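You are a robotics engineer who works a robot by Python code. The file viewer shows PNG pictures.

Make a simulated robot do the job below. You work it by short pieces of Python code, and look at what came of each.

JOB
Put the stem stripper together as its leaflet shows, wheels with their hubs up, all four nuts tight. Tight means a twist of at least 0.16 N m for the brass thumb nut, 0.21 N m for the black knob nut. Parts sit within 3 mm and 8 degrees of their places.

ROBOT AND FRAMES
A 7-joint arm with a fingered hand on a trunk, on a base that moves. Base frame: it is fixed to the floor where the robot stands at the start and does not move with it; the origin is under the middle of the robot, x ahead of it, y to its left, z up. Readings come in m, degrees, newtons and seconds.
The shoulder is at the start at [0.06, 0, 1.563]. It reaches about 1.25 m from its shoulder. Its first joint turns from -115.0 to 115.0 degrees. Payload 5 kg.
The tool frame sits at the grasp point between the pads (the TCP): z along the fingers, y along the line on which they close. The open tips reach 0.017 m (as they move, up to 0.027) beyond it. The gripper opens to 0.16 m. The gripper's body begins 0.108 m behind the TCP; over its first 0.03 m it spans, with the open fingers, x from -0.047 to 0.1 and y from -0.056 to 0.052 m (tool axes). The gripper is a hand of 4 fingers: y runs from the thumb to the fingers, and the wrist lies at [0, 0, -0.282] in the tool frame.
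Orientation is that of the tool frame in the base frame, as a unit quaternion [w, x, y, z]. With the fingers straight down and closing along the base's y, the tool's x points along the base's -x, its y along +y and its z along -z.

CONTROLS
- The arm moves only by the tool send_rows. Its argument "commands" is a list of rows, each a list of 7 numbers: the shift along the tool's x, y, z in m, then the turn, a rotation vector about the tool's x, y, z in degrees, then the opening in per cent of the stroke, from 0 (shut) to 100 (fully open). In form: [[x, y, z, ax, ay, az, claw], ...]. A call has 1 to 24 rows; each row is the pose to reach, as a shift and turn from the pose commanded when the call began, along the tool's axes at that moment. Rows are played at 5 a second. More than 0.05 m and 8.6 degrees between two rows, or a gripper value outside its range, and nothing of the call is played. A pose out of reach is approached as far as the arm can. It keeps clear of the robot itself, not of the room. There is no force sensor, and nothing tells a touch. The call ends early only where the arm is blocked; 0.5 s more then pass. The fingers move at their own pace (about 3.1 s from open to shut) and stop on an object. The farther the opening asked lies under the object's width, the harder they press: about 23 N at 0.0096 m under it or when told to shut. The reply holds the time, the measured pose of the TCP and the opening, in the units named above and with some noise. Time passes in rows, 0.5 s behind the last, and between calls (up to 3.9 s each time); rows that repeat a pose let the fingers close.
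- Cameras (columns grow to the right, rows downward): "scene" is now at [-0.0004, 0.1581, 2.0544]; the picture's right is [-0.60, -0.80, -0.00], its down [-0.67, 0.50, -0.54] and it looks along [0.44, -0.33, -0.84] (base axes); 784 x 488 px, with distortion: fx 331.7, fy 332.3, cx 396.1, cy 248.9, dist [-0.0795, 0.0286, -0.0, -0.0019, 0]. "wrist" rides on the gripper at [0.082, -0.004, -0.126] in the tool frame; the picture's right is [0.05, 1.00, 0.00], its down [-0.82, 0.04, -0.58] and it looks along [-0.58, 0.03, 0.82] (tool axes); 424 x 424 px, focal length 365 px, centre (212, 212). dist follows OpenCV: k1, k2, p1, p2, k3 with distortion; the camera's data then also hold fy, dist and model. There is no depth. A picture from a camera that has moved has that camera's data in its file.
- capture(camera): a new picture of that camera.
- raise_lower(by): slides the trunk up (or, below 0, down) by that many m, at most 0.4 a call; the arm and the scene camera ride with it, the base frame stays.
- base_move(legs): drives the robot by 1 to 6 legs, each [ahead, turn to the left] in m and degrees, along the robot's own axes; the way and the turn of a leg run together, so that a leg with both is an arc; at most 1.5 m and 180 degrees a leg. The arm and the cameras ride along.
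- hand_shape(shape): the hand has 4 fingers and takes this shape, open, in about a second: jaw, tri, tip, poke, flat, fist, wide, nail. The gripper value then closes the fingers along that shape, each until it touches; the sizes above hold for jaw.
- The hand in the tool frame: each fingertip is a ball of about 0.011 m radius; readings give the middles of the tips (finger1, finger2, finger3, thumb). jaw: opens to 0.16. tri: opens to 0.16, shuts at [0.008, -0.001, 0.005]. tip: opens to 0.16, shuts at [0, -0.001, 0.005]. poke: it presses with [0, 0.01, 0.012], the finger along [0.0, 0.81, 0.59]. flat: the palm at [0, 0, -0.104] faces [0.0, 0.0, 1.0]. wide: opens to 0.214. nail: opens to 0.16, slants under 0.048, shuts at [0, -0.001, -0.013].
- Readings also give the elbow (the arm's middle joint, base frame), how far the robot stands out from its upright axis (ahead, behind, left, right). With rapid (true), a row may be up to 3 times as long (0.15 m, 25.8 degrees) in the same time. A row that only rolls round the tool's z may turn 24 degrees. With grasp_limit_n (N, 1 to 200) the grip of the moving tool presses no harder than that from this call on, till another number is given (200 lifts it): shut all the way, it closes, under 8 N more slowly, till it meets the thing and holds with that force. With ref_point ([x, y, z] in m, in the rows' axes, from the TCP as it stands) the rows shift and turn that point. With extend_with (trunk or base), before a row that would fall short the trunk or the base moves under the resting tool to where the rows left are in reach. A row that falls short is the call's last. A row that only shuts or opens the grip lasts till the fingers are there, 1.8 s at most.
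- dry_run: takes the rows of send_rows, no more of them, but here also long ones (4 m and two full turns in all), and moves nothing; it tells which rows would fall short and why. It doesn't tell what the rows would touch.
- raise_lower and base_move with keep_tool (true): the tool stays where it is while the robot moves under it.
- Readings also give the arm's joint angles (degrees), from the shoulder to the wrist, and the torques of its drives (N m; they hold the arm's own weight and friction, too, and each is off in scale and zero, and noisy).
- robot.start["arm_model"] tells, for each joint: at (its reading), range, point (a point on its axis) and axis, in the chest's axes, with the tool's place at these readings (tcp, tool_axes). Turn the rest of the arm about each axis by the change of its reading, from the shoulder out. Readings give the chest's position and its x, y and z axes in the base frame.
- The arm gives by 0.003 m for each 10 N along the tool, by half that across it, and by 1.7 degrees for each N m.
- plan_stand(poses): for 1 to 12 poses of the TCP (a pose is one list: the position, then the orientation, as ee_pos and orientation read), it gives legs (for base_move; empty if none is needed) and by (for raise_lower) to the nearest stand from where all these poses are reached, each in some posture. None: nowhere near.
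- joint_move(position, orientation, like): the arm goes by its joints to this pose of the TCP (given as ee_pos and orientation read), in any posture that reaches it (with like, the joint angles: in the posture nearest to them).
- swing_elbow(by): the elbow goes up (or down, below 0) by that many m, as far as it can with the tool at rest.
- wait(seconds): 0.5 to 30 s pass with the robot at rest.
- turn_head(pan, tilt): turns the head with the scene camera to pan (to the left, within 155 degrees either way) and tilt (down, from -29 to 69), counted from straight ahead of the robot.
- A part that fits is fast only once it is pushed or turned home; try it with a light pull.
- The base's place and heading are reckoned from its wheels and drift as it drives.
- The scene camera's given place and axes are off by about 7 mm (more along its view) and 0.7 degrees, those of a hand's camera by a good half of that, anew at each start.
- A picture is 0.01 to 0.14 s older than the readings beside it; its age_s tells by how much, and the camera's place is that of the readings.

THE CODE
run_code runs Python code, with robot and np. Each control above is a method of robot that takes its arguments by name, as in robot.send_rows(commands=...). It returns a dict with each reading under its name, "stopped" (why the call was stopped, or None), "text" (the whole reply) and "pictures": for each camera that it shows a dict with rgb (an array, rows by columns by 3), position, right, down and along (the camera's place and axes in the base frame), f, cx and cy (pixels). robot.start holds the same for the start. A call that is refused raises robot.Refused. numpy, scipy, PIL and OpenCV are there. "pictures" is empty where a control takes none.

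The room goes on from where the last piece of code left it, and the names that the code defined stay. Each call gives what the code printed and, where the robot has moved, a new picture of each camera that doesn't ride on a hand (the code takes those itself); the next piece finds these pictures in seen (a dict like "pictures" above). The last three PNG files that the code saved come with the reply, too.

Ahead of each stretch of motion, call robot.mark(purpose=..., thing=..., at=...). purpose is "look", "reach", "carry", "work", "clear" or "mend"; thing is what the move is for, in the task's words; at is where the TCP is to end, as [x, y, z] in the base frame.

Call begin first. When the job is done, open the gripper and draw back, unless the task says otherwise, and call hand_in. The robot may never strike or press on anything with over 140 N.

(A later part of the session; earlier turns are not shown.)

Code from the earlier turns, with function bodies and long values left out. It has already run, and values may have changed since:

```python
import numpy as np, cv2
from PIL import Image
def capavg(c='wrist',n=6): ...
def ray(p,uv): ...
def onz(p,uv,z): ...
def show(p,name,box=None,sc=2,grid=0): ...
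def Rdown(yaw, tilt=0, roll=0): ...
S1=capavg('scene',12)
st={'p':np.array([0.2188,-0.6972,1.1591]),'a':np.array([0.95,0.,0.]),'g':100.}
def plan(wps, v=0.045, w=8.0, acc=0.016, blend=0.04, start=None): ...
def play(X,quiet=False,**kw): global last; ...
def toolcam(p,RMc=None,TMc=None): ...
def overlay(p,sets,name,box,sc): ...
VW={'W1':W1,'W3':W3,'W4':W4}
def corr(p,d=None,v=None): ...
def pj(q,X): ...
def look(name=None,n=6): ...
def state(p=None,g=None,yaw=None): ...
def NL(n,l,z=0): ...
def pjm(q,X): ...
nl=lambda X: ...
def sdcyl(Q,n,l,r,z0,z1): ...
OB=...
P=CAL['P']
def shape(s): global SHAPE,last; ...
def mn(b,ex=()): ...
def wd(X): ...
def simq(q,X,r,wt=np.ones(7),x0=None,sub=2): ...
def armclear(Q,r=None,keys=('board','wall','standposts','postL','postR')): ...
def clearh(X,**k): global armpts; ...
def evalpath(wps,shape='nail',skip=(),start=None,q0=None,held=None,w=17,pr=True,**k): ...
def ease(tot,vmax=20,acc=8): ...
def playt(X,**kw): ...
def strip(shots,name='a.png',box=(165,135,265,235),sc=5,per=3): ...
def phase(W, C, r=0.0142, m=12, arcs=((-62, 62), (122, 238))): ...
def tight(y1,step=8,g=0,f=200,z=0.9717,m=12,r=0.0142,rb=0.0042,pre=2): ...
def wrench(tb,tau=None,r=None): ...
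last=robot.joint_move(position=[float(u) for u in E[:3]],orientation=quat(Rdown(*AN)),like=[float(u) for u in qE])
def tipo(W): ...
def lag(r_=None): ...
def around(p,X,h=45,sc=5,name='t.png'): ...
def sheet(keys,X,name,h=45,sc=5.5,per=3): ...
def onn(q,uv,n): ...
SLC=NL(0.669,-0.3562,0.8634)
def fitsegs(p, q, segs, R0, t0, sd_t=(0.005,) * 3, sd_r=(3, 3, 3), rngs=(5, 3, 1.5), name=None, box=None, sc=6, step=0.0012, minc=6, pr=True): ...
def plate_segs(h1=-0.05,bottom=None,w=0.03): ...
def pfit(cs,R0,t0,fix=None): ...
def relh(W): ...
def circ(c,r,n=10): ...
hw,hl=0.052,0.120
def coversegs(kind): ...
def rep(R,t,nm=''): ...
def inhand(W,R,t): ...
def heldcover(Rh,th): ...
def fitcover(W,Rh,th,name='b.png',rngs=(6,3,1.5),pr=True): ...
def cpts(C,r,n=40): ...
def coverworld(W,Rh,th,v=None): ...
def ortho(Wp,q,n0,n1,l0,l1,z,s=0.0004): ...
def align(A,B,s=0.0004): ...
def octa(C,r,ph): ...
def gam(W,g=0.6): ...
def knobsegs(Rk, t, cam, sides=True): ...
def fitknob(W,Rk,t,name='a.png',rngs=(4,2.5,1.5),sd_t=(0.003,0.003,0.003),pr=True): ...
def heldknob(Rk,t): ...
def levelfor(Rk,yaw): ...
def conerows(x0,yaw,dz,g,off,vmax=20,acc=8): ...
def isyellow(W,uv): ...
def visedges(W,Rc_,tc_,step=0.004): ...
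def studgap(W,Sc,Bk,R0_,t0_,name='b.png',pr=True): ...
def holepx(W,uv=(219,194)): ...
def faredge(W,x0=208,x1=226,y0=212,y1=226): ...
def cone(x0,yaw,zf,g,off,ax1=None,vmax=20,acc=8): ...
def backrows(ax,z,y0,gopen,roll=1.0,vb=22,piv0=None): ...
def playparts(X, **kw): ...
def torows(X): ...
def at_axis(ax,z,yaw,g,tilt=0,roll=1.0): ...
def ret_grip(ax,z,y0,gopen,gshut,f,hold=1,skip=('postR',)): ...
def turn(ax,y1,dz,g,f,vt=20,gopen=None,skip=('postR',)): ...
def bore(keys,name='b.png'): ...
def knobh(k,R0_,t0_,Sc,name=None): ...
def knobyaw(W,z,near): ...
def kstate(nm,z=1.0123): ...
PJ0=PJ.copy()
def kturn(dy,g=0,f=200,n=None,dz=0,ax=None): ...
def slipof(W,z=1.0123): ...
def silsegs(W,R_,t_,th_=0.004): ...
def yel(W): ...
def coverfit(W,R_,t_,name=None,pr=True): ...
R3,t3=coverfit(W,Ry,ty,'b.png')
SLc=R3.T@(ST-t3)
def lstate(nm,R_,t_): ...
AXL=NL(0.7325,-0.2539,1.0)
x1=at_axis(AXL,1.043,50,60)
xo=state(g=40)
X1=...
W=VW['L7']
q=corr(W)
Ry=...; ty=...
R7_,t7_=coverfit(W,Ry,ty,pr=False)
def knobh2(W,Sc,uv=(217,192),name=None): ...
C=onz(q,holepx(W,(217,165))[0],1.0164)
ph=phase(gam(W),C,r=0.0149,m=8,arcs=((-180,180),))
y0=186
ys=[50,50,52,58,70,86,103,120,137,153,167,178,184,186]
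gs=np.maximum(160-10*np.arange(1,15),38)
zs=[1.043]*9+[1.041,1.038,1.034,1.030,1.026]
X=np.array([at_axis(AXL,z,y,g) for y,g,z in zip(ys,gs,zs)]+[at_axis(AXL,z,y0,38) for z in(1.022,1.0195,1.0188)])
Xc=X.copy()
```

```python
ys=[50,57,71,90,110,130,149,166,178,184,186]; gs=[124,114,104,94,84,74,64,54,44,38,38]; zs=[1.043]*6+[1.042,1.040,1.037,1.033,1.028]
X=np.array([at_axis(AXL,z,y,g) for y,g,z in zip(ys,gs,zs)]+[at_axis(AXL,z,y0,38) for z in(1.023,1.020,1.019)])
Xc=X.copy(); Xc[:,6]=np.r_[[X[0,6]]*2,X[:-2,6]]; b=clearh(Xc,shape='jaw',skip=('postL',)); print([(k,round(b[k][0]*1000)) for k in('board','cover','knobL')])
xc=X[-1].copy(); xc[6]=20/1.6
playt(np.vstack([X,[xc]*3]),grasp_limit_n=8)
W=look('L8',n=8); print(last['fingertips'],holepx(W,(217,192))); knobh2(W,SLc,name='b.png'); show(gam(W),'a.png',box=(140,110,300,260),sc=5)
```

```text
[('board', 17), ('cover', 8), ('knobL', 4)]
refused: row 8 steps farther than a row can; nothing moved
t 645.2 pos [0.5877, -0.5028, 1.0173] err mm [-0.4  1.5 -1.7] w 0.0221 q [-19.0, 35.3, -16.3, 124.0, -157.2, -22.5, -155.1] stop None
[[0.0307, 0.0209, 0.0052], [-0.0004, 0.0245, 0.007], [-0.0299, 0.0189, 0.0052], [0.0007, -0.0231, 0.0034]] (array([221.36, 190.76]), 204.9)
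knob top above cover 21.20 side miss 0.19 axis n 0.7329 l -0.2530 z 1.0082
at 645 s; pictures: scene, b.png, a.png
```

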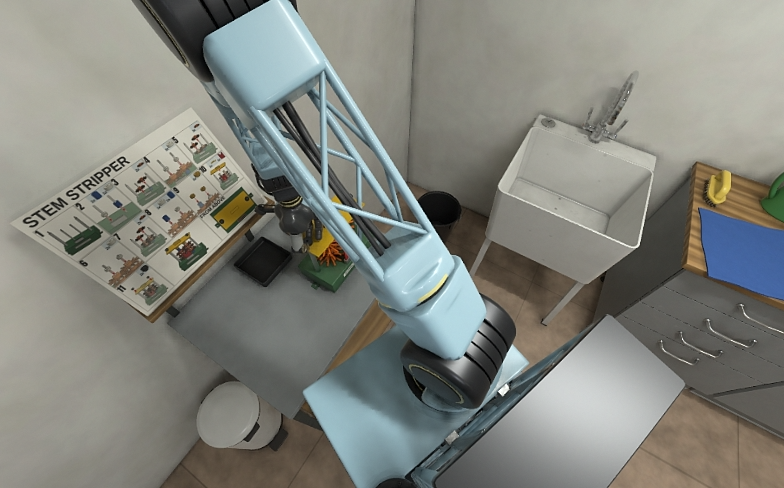

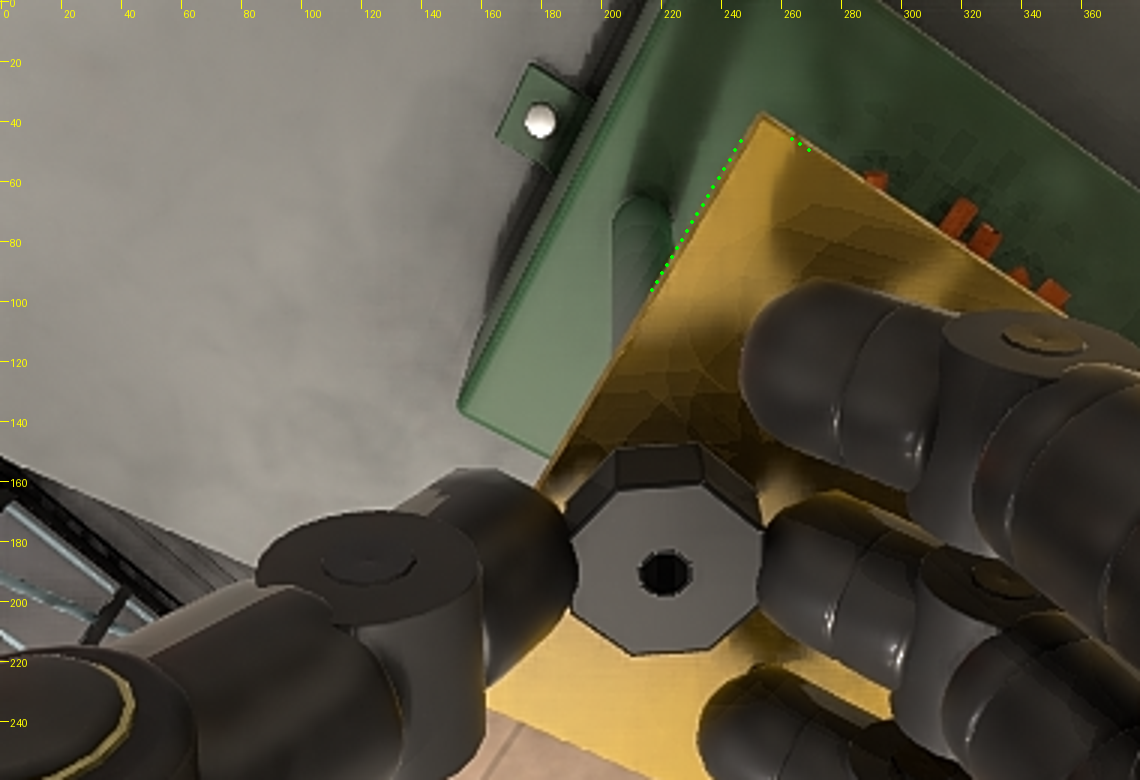

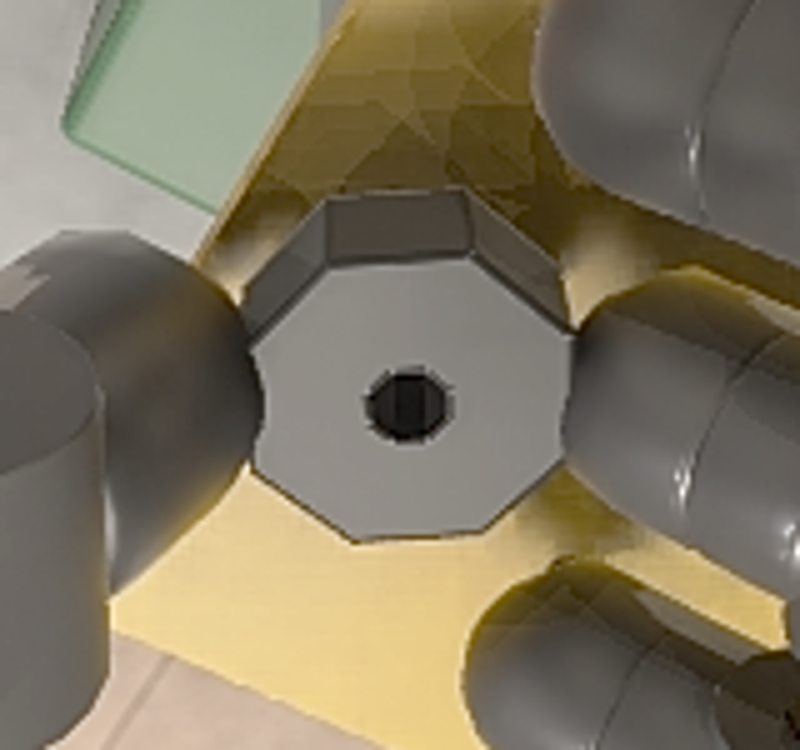

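```python
OB.pop('knobL',None)
x0=state(); X=[at_axis(AXL,x0[2]-0.0008*min(1,8*u)-0.001*u,186-360*u,20) for u in ease(360,20,8)]; xo=X[-1].copy(); xo[6]=38/1.6
X=np.array(X+[xo]); print(mn(clearh(X,shape='jaw',skip=('postL',))),armclear(simq(last['joint angles'],X,last)))
robot.mark(purpose='work',thing='black knob nut',at=[float(u) for u in X[-1,:3]])
playt(X,grasp_limit_n=8)
W=look('L9',n=8); print(holepx(W,(217,192))); knobh2(W,SLc); print(knobyaw(W,1.0154,186)); strip([gam(VW[k]) for k in ['L8','L9']],'a.png',box=(150,110,290,250),sc=4.2,per=2)
```

```text
cover-th 6 {'board': (np.float64(0.17263419062630925), 6), 'wall': (np.float64(0.27846599658663357), 6), 'standposts': (np.float64(0.26446599658663367), 6), 'postL': (np.float64(0.23443460210280365), 20), 'postR': (np.float64(0.2948107995549289), 11)}
t 650.8 pos [0.5883, -0.5025, 1.0171] err mm [ 0.2  1.8 -0.1] w 0.0367 q [-58.9, 66.6, -71.1, 123.9, -100.4, -61.1, 161.8] stop None
(array([220.41, 191.82]), 195.3)
knob top above cover 21.34 side miss 0.10 axis n 0.7327 l -0.2528 z 1.0075
(np.float64(194.3), np.float64(36.8))
at 651 s; pictures: scene, a.png
```

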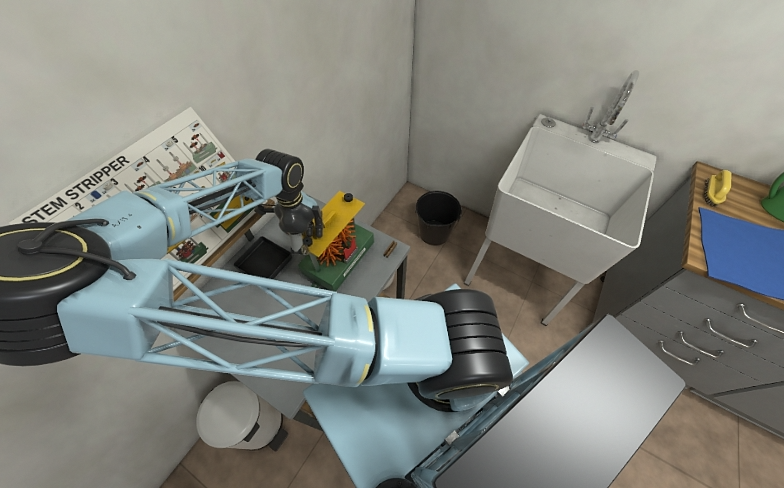

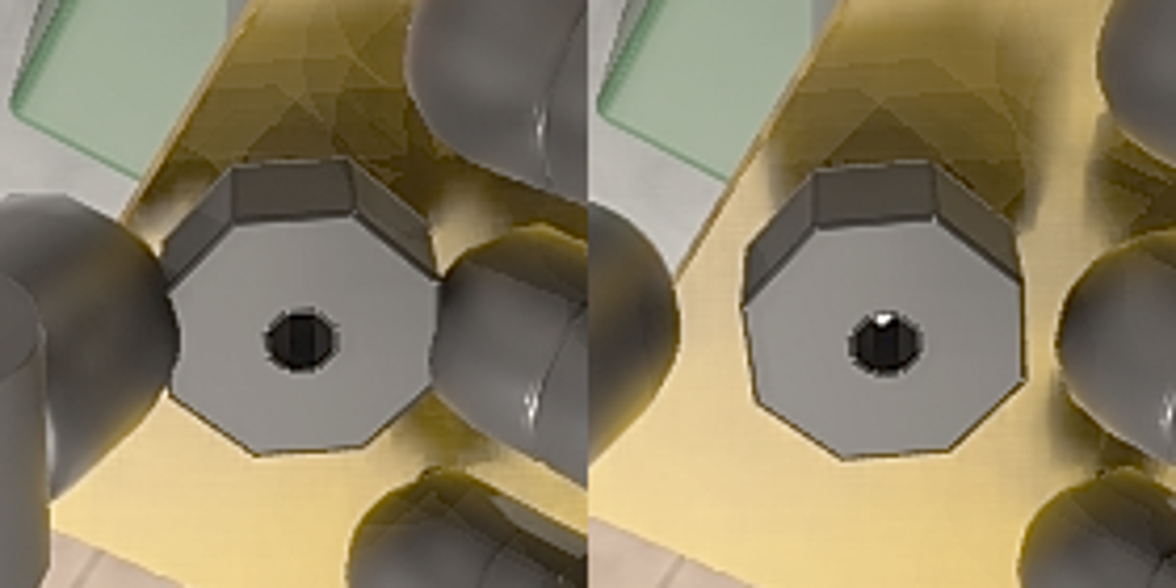

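```python
print(nl(np.array(last['elbow'])))
SK=('postL',); AXL=NL(0.7326,-0.2541,1.0)
ret_grip(AXL,1.0177,188,38,20,8,hold=1,skip=SK)
turn(AXL,-176,-0.0011,20,8,gopen=38,skip=SK)
W=look('L10',n=8); knobh2(W,SLc); print(knobyaw(W,1.0144,186)); strip([gam(VW[k]) for k in ['L9','L10']],'a.png',box=(150,110,290,250),sc=4.2,per=2)
```

```text
n 0.6216 l 0.1543 z 1.5097
t 656.7 pos [0.5887, -0.5036, 1.0165] err mm [ 0.6  0.9 -1.2] w 0.0227 q [-19.0, 35.7, -16.4, 123.6, -156.8, -22.9, -157.6] stop None
t 662.2 pos [0.5887, -0.5036, 1.0165] err mm [ 0.5  0.9 -0.1] w 0.0384 q [-58.8, 67.1, -71.2, 123.9, -99.8, -61.4, 163.4] stop None
knob top above cover 20.23 side miss 0.21 axis n 0.7326 l -0.2542 z 1.0077
(np.float64(191.8), np.float64(34.3))
at 662 s; pictures: scene, a.png
```

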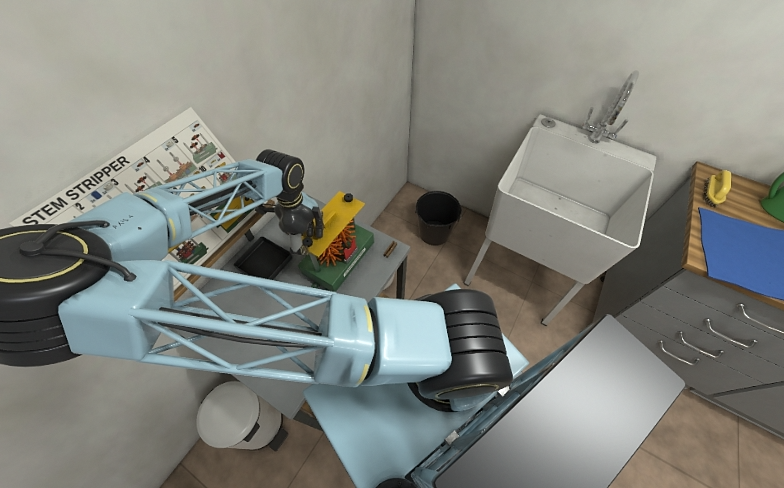

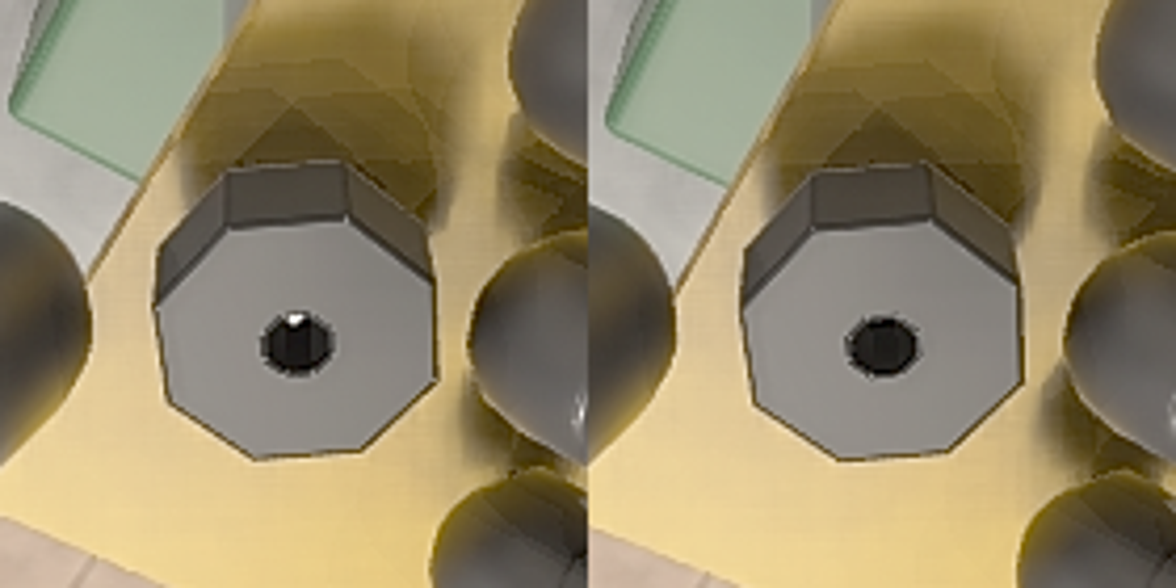

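```python
ret_grip(AXL,1.0167,188,38,20,8,hold=1,skip=SK)
turn(AXL,-176,-0.001,20,8,gopen=38,skip=SK)
W=look('L11',n=8); knobh2(W,SLc); y_,ph=knobyaw(W,1.0134,186); print(y_)
ret_grip(AXL,1.0158,188,38,20,8,hold=1,skip=SK)
turn(AXL,-176,-0.001,20,8,gopen=38,skip=SK)
W=look('L12',n=8); knobh2(W,SLc); print(knobyaw(W,1.0124,186)); strip([gam(VW[k]) for k in ['L11','L12']],'a.png',box=(150,110,290,250),sc=4.2,per=2)
```

```text
t 668.1 pos [0.5882, -0.5036, 1.0166] err mm [ 0.1  0.9 -0.1] w 0.0235 q [-20.6, 35.8, -18.2, 123.8, -154.7, -23.1, -159.2] stop None
t 673.8 pos [0.589, -0.5036, 1.0161] err mm [0.8 0.9 0.4] w 0.0377 q [-58.9, 67.7, -71.4, 123.6, -99.9, -61.9, 163.7] stop None
knob top above cover 19.47 side miss 0.25 axis n 0.7328 l -0.2523 z 1.0079
192.7
t 679.9 pos [0.5885, -0.5032, 1.0163] err mm [0.4 1.3 0.5] w 0.0239 q [-21.6, 36.3, -19.5, 123.7, -152.3, -23.5, -161.7] stop None
t 685.5 pos [0.5893, -0.505, 1.0142] err mm [ 1.1 -0.5 -0.6] w 0.0374 q [-58.7, 67.4, -71.3, 123.6, -99.9, -61.8, 163.6] stop None
knob top above cover 19.35 side miss 0.32 axis n 0.7329 l -0.2524 z 1.0088
(np.float64(190.1), np.float64(32.6))
at 686 s; pictures: scene, a.png
```

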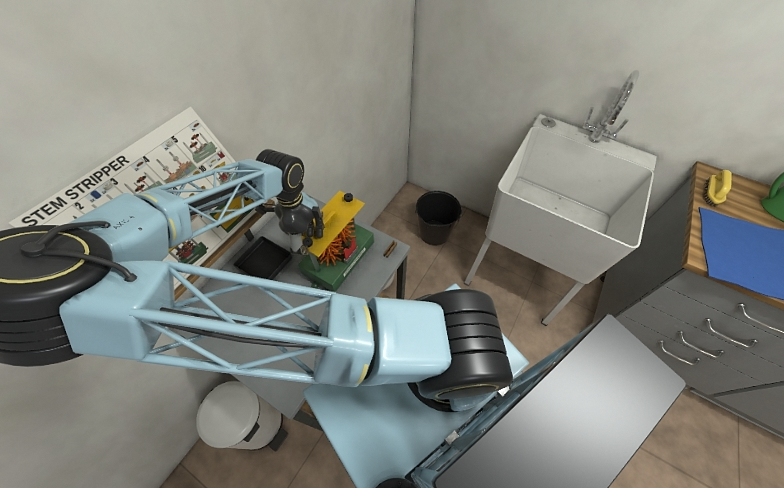

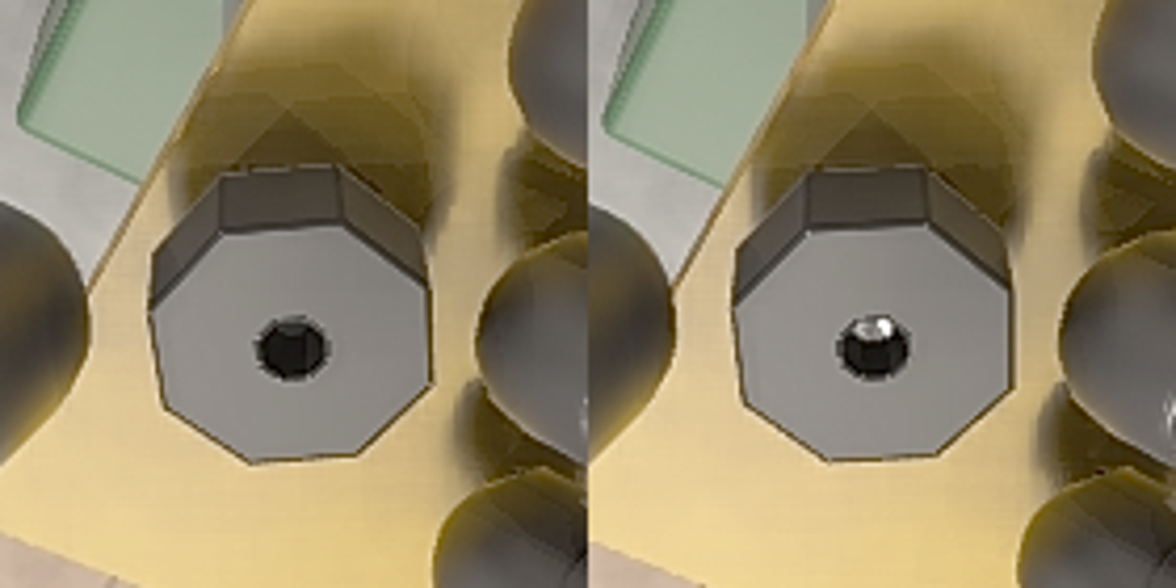

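```python
PJ=PJ0.copy()
ret_grip(AXL,1.0142,55.1,38,0,200,hold=2,skip=SK)
W=kstate('L13')
X=[]
for py in (0.0012,0.0022,0.0032,0.0038): PJ=np.array([0,py,0.005]); X.append(at_axis(AXL,1.0142,55.1,0))
PJ=np.array([0,0.0042,0.005]); X+=[at_axis(AXL,1.0142-0.0001*u,55.1-45*u,0) for u in ease(45,10,5)]
playt(np.array(X),grasp_limit_n=200); W=kstate('L14'); n=15
show(gam(W),'a.png',box=(140,110,300,260),sc=5)
```

```text
t 690.4 pos [0.5892, -0.506, 1.0145] err mm [ 0.4 -0.4  0.3] w 0.015 q [-45.1, 48.6, -50.0, 122.3, -119.1, -41.1, -56.2] stop None
L13 yaw 55.1 phase 32.8 slip 0.2 tips 47.4 [-0.0002  0.0236  0.0064] [ 0.0001 -0.0237  0.0034] in hand [-0.3  0.6  2.2] tq [-0.09, 0.03, -0.12] lag -0.23
t 692.8 pos [0.5896, -0.5078, 1.014] err mm [ 0.6  1.6 -0. ] w 0.011 q [-48.8, 53.2, -56.3, 122.1, -112.8, -47.0, -15.9] stop None
L14 yaw 10.1 phase 34.4 slip 1.8 tips 44.1 [0.0002 0.0252 0.0071] [ 0.0002 -0.0187  0.0032] in hand [-0.5  3.3  1.7] tq [-0.2, -0.98, -0.11] lag -0.11
at 693 s; pictures: scene, a.png
```

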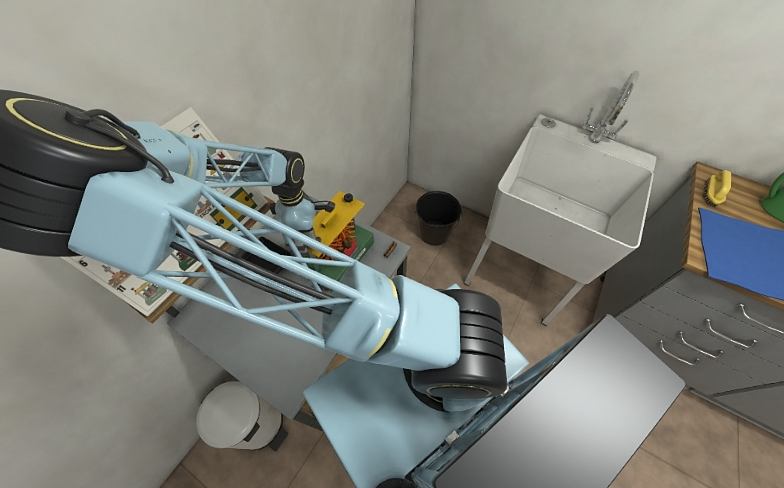

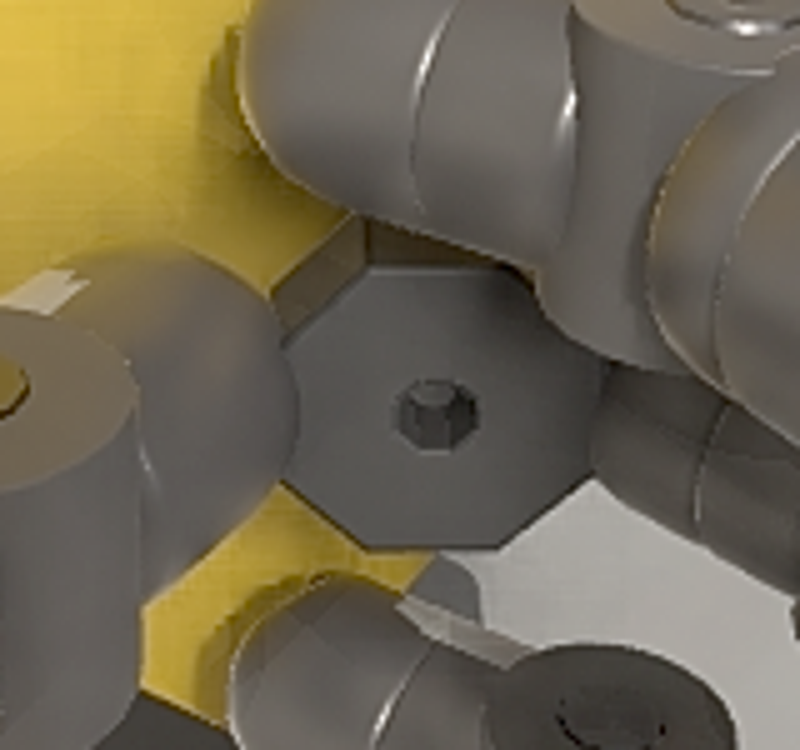

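```python
def kstate(nm,z=1.0123):
    W=look(nm,n=6); q=corr(W); best=None
    for uv in ((227.5,192.5),(228.5,190),(228,195)):
        ph=phase(gam(W),onz(q,uv,z),r=0.0149,m=8,arcs=((-70,-20),(20,70),(118,242)))
        if best is None or ph[2]<best[2]: best=ph
    f=np.array(last['fingertips']); sl=(best[0]+22.5-st['a'][0]+15)%45-15
    print(nm,'yaw',st['a'][0].round(1),'phase',best,'slip',round(sl,1),'tips',round(np.linalg.norm(f[1]-f[3])*1000,1),'tq',last['joint torques'][4:],'lag',lag()); return W,sl
while st['a'][0]>-140:
    kturn(-22,dz=-0.00005,ax=AXL); W,sl=kstate('L%d'%n); n+=1
    if sl>7.5: break
show(gam(W),'a.png',box=(140,110,300,260),sc=5)
```

```text
L15 yaw -11.9 phase (np.float64(16.5), np.float64(15.12), np.float64(-6.93)) slip 5.9 tips 45.0 tq [-0.49, -0.37, 0.09] lag 0.31
L16 yaw -33.9 phase (np.float64(43.0), np.float64(14.95), np.float64(-7.54)) slip 9.4 tips 45.0 tq [0.27, -0.99, 0.35] lag 0.66
at 695 s; pictures: scene, a.png
```

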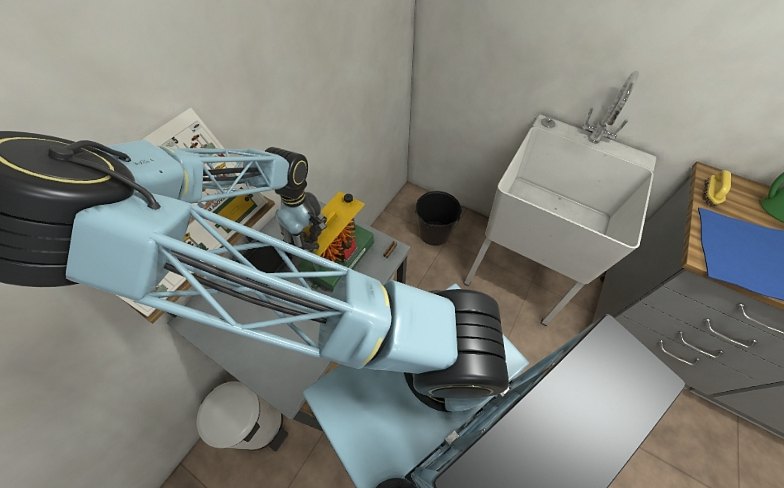

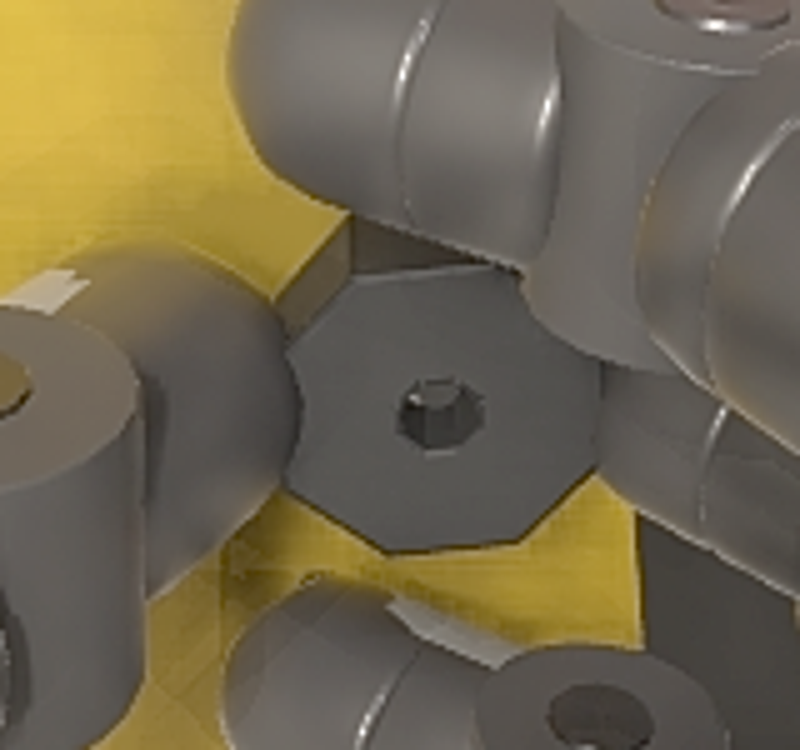

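```python
for d in(-11,-8):
    kturn(d,ax=AXL); W,sl=kstate('L%d'%n); n+=1
    if sl>16 or sl<0: break
show(gam(W),'a.png',box=(140,110,300,260),sc=5)
```

```text
L17 yaw -44.9 phase (np.float64(35.3), np.float64(15.0), np.float64(-7.15)) slip 12.7 tips 45.0 tq [-0.02, -1.4, 0.27] lag 0.74
L18 yaw -52.9 phase (np.float64(29.4), np.float64(15.12), np.float64(-6.25)) slip 14.8 tips 45.9 tq [0.35, -0.57, 0.5] lag 0.95
at 697 s; pictures: scene, a.png
```

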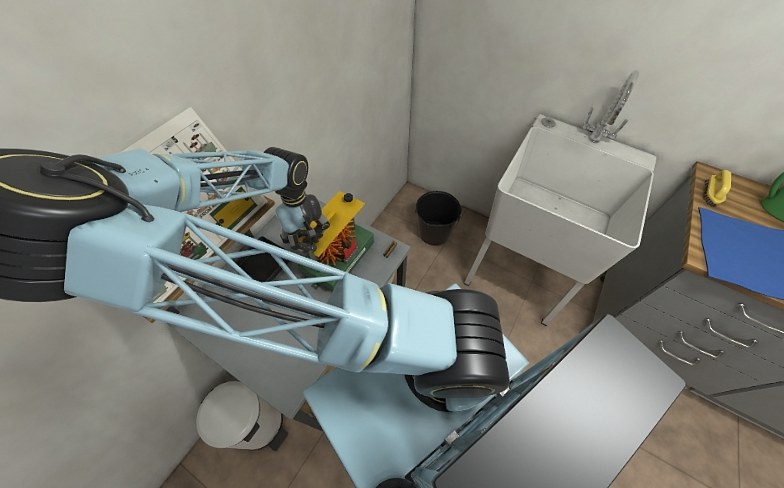

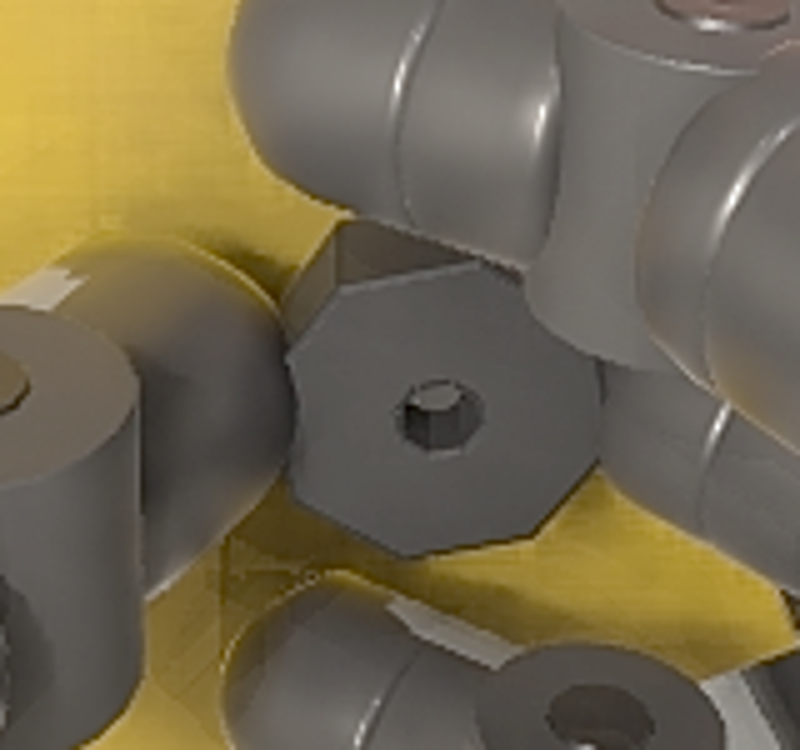

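```python
PJ=PJ0.copy(); OB['knobL']=lambda Q:sdcyl(Q,0.7325,-0.2538,0.015,0.994,1.0125)
s0=dict(p=st['p']+st['R']@[0,0.003,0],a=st['a'].copy(),g=44/1.6)
wps=[dict(p=s0['p']+[0,0,0.035],g=56,b=0.02,v=0.025),dict(p=NL(0.69,-0.17,1.06),yaw=-72,tilt=8,g=90,b=0.04),dict(p=NL(0.655,-0.11,1.03),yaw=-88,tilt=18,g=120)]
X,Q,b,ac=evalpath(wps,shape='jaw',start=s0,v=0.04,acc=0.012); print(Q.round().T.astype(int),wd(X).min())
tcq=corr(toolcam(W)); x=X[-1]; Rx=Rdown(*x[3:6])
for k,Xp in dict(knobL=P['postL'],knobR=P['postR'],slot=SLC,sh=P['shL']).items(): print(k,pj(tcq,Rx.T@(Xp-x[:3])).round())
```

```text
9 q [-90.  59. -70. 142. -93. -36.  87.] q4max 142.0 {'postL': (19, 'f2', 0), 'cover': (8, 'th', 0), 'knobL': (7, 'f2', 0)} arm {}
[[ -54  -55  -60  -65  -72  -79  -85  -88  -90]
 [  58   56   55   54   54   55   57   59   59]
 [ -64  -66  -68  -70  -71  -71  -71  -70  -70]
 [ 123  124  128  132  136  139  141  142  142]
 [-107 -108 -107 -104 -100  -96  -94  -93  -93]
 [ -54  -54  -53  -50  -46  -42  -39  -37  -36]
 [  41   44   47   53   61   69   77   84   87]] 0.3986287045106427
knobL [222. 303.]
knobR [143. 363.]
slot [133. 208.]
sh [191. 292.]
at 697 s; pictures: none, as the robot has not moved
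```

```python
wps=[dict(p=s0['p']+[0,0,0.035],g=56,b=0.02,v=0.025),dict(p=NL(0.70,-0.16,1.055),yaw=-74,tilt=8,g=95,b=0.04),dict(p=NL(0.675,-0.085,1.015),yaw=-92,tilt=22,g=130)]
X,Q,b,ac=evalpath(wps,shape='jaw',start=s0,v=0.04,acc=0.012); print(wd(X).min()); assert b['board'][0]>0.03
robot.mark(purpose='clear',thing='stem stripper',at=[float(u) for u in X[-1,:3]])
play(np.vstack([[state(g=44)],X]),grasp_limit_n=200)
W=look('F1',n=10); show(gam(W,0.8),'a.png',sc=2.3); S=capavg('scene',12); show(S,'b.png',box=(270,170,410,310),sc=7)
```

```text
10 q [-94.  65. -69. 138. -97. -36. 102.] q4max 139.0 {'postL': (19, 'f2', 0), 'cover': (7, 'th', 0), 'knobL': (7, 'f2', 0)} arm {}
0.424592241942155
t 701.1 pos [0.5973, -0.3261, 1.0151] err mm [0.6 0.7 0.1] w 0.1052 q [-94.5, 65.1, -69.0, 137.7, -98.3, -36.1, 104.6] stop None
at 701 s; pictures: scene, a.png, b.png
```

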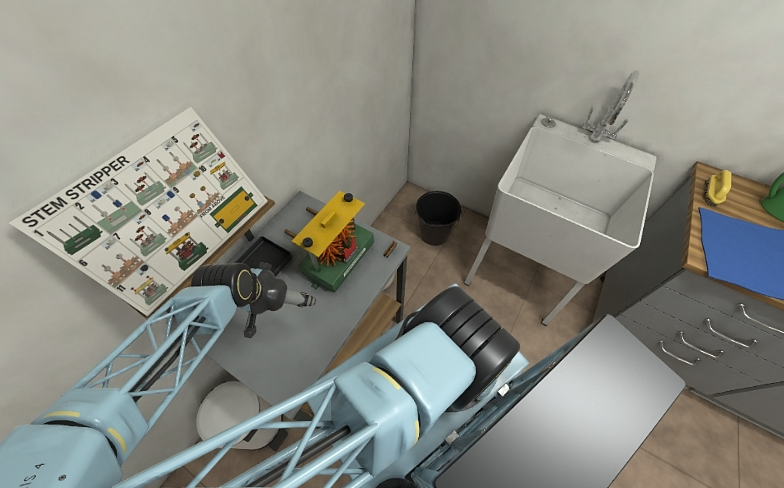

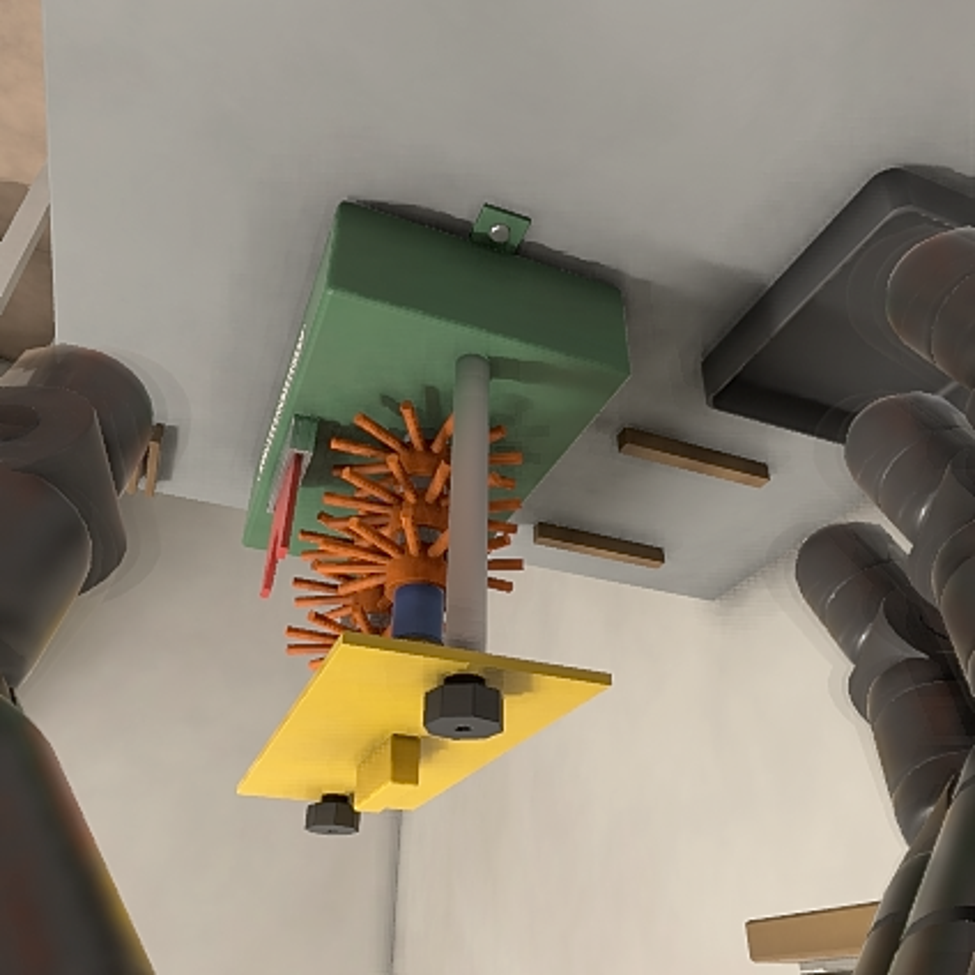

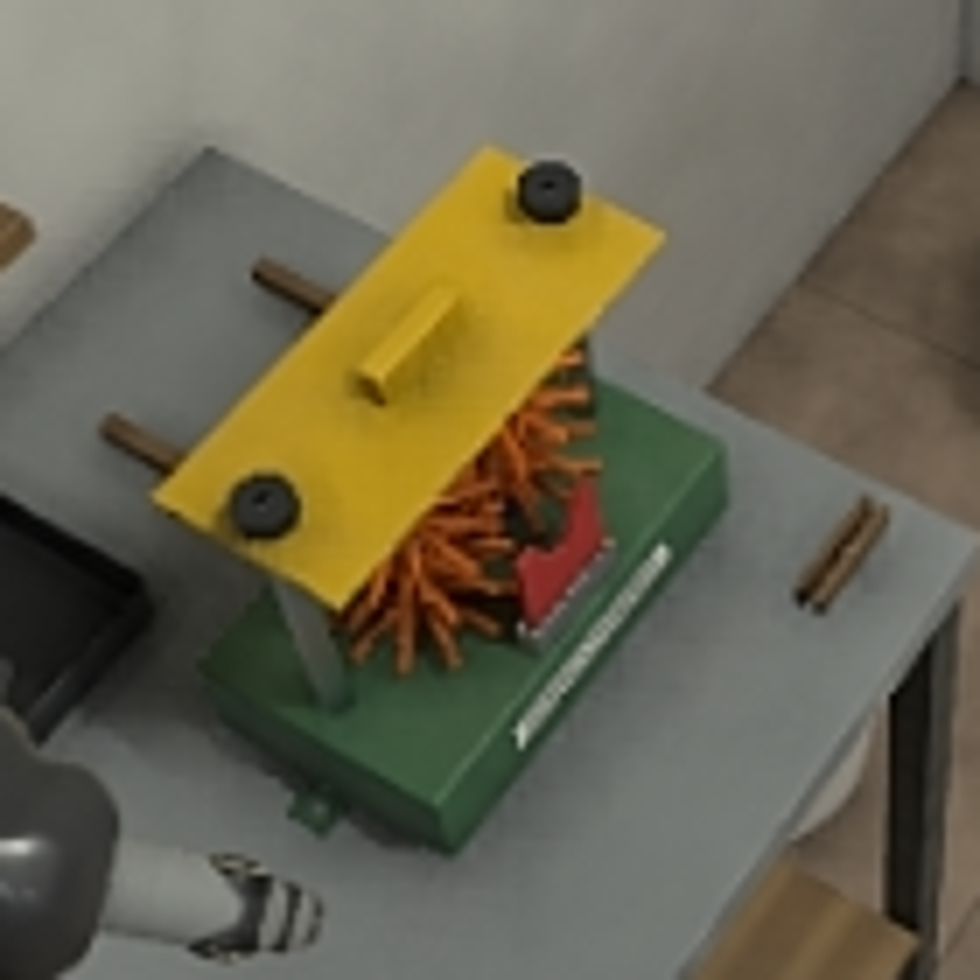

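```python
W=VW['F1']; q=corr(W)
def line(a_,b_,n=14): return np.linspace(a_,b_,n)
sets=[]
for k in('postL','postR'):
    C=np.r_[P[k][:2],1.0123]; sets+=[(pjm(q,cpts(C,0.0144,24)),(0,255,0)),(pjm(q,cpts(C-[0,0,0.018],0.008,20)),(255,0,0))]
Cn=[NL(0.7325+a_,-0.3565+b_,0.9943) for a_,b_ in((-hw,-hl),(hw,-hl),(hw,hl),(-hw,hl))]
sets+=[(pjm(q,line(Cn[i],Cn[(i+1)%4],20)),(0,0,255)) for i in range(4)]
overlay(gam(W,0.7),sets,'a.png',(95,262,275,372),6.5)
V=[NL(0.669,-0.3562+s*0.03,z) for s,z in((1,0.8634),(1,0.915),(-1,0.915),(-1,0.8634))]
overlay(gam(W,0.7),[(pjm(q,line(V[i],V[i+1],10)),(0,255,0)) for i in (0,2)],'b.png',(90,170,170,270),9)
Ry,ty=fitsegs(yel(W),q,silsegs(W,R3,t3),R3,t3+[0,0,0.0005],sd_t=(0.002,0.002,0.002),sd_r=(1,1,1),rngs=(4,2,1.5)); rep(Ry,ty)
# first and last scene pictures, for anything else out of place
Image.fromarray(np.vstack([np.hstack([S1['rgb'][90:440,0:460],S['rgb'][90:440,0:460]])])).resize((1380,525)).save('c.png')
```

```text
moved mm [-2.92  6.93  1.62] deg [-0.52 -0.86 -0.61] med px 0.08 379 / 426
 centre n 0.7303 l -0.3495 z 0.9960 rot about n,l,z [-0.46 -0.77 -0.85] holeR n 0.7287 l -0.4525 z 0.9968 holeL n 0.7318 l -0.2466 z 0.9951
at 701 s; pictures: a.png, b.png, c.png
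```

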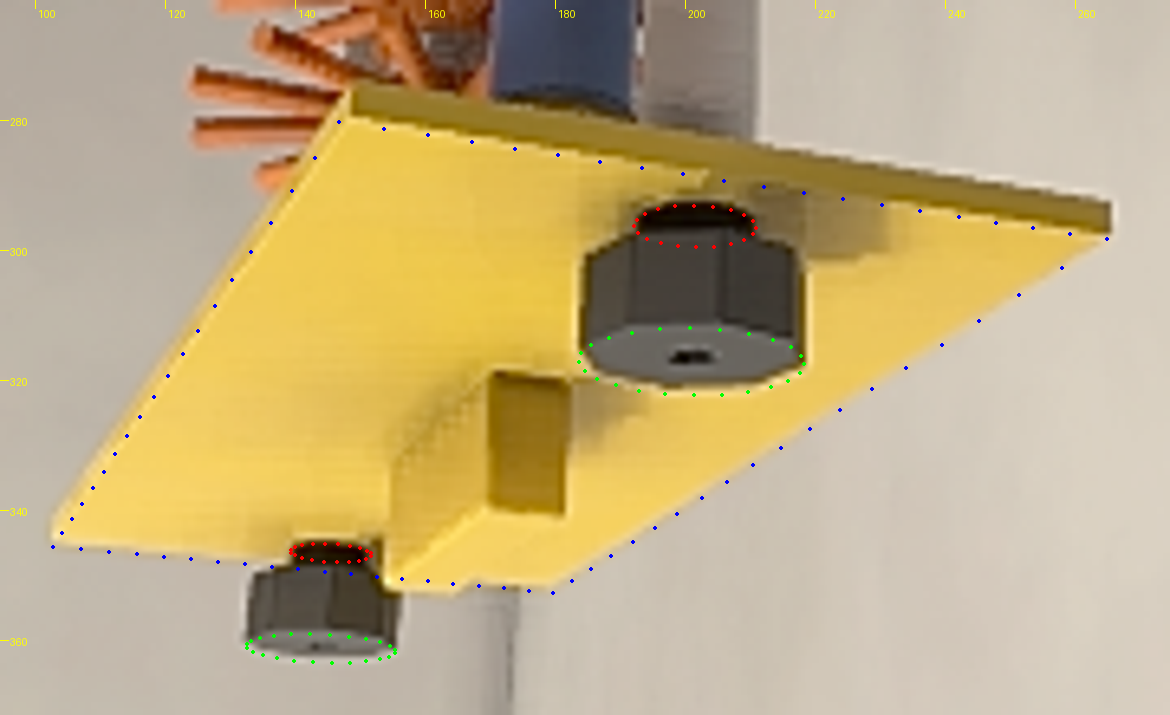

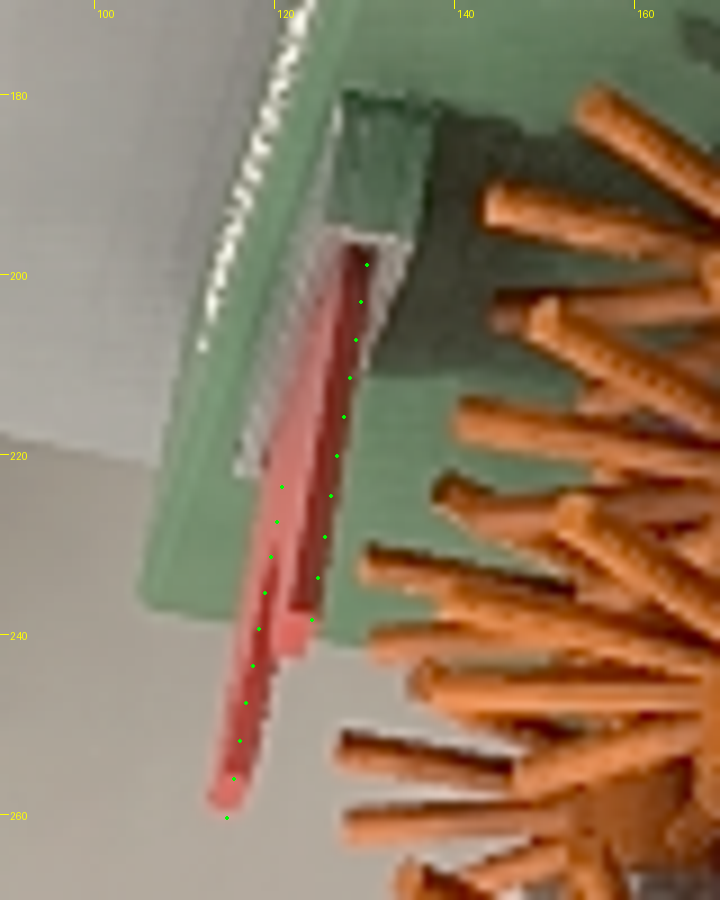

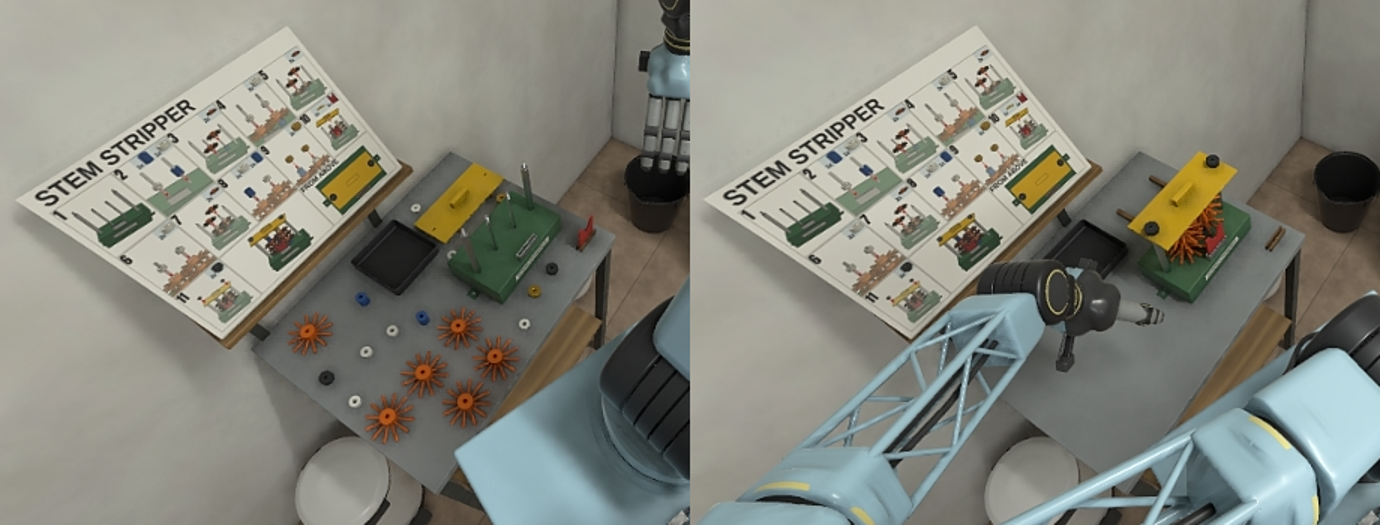

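Request:
hand_in()

```text
Handed in.
```

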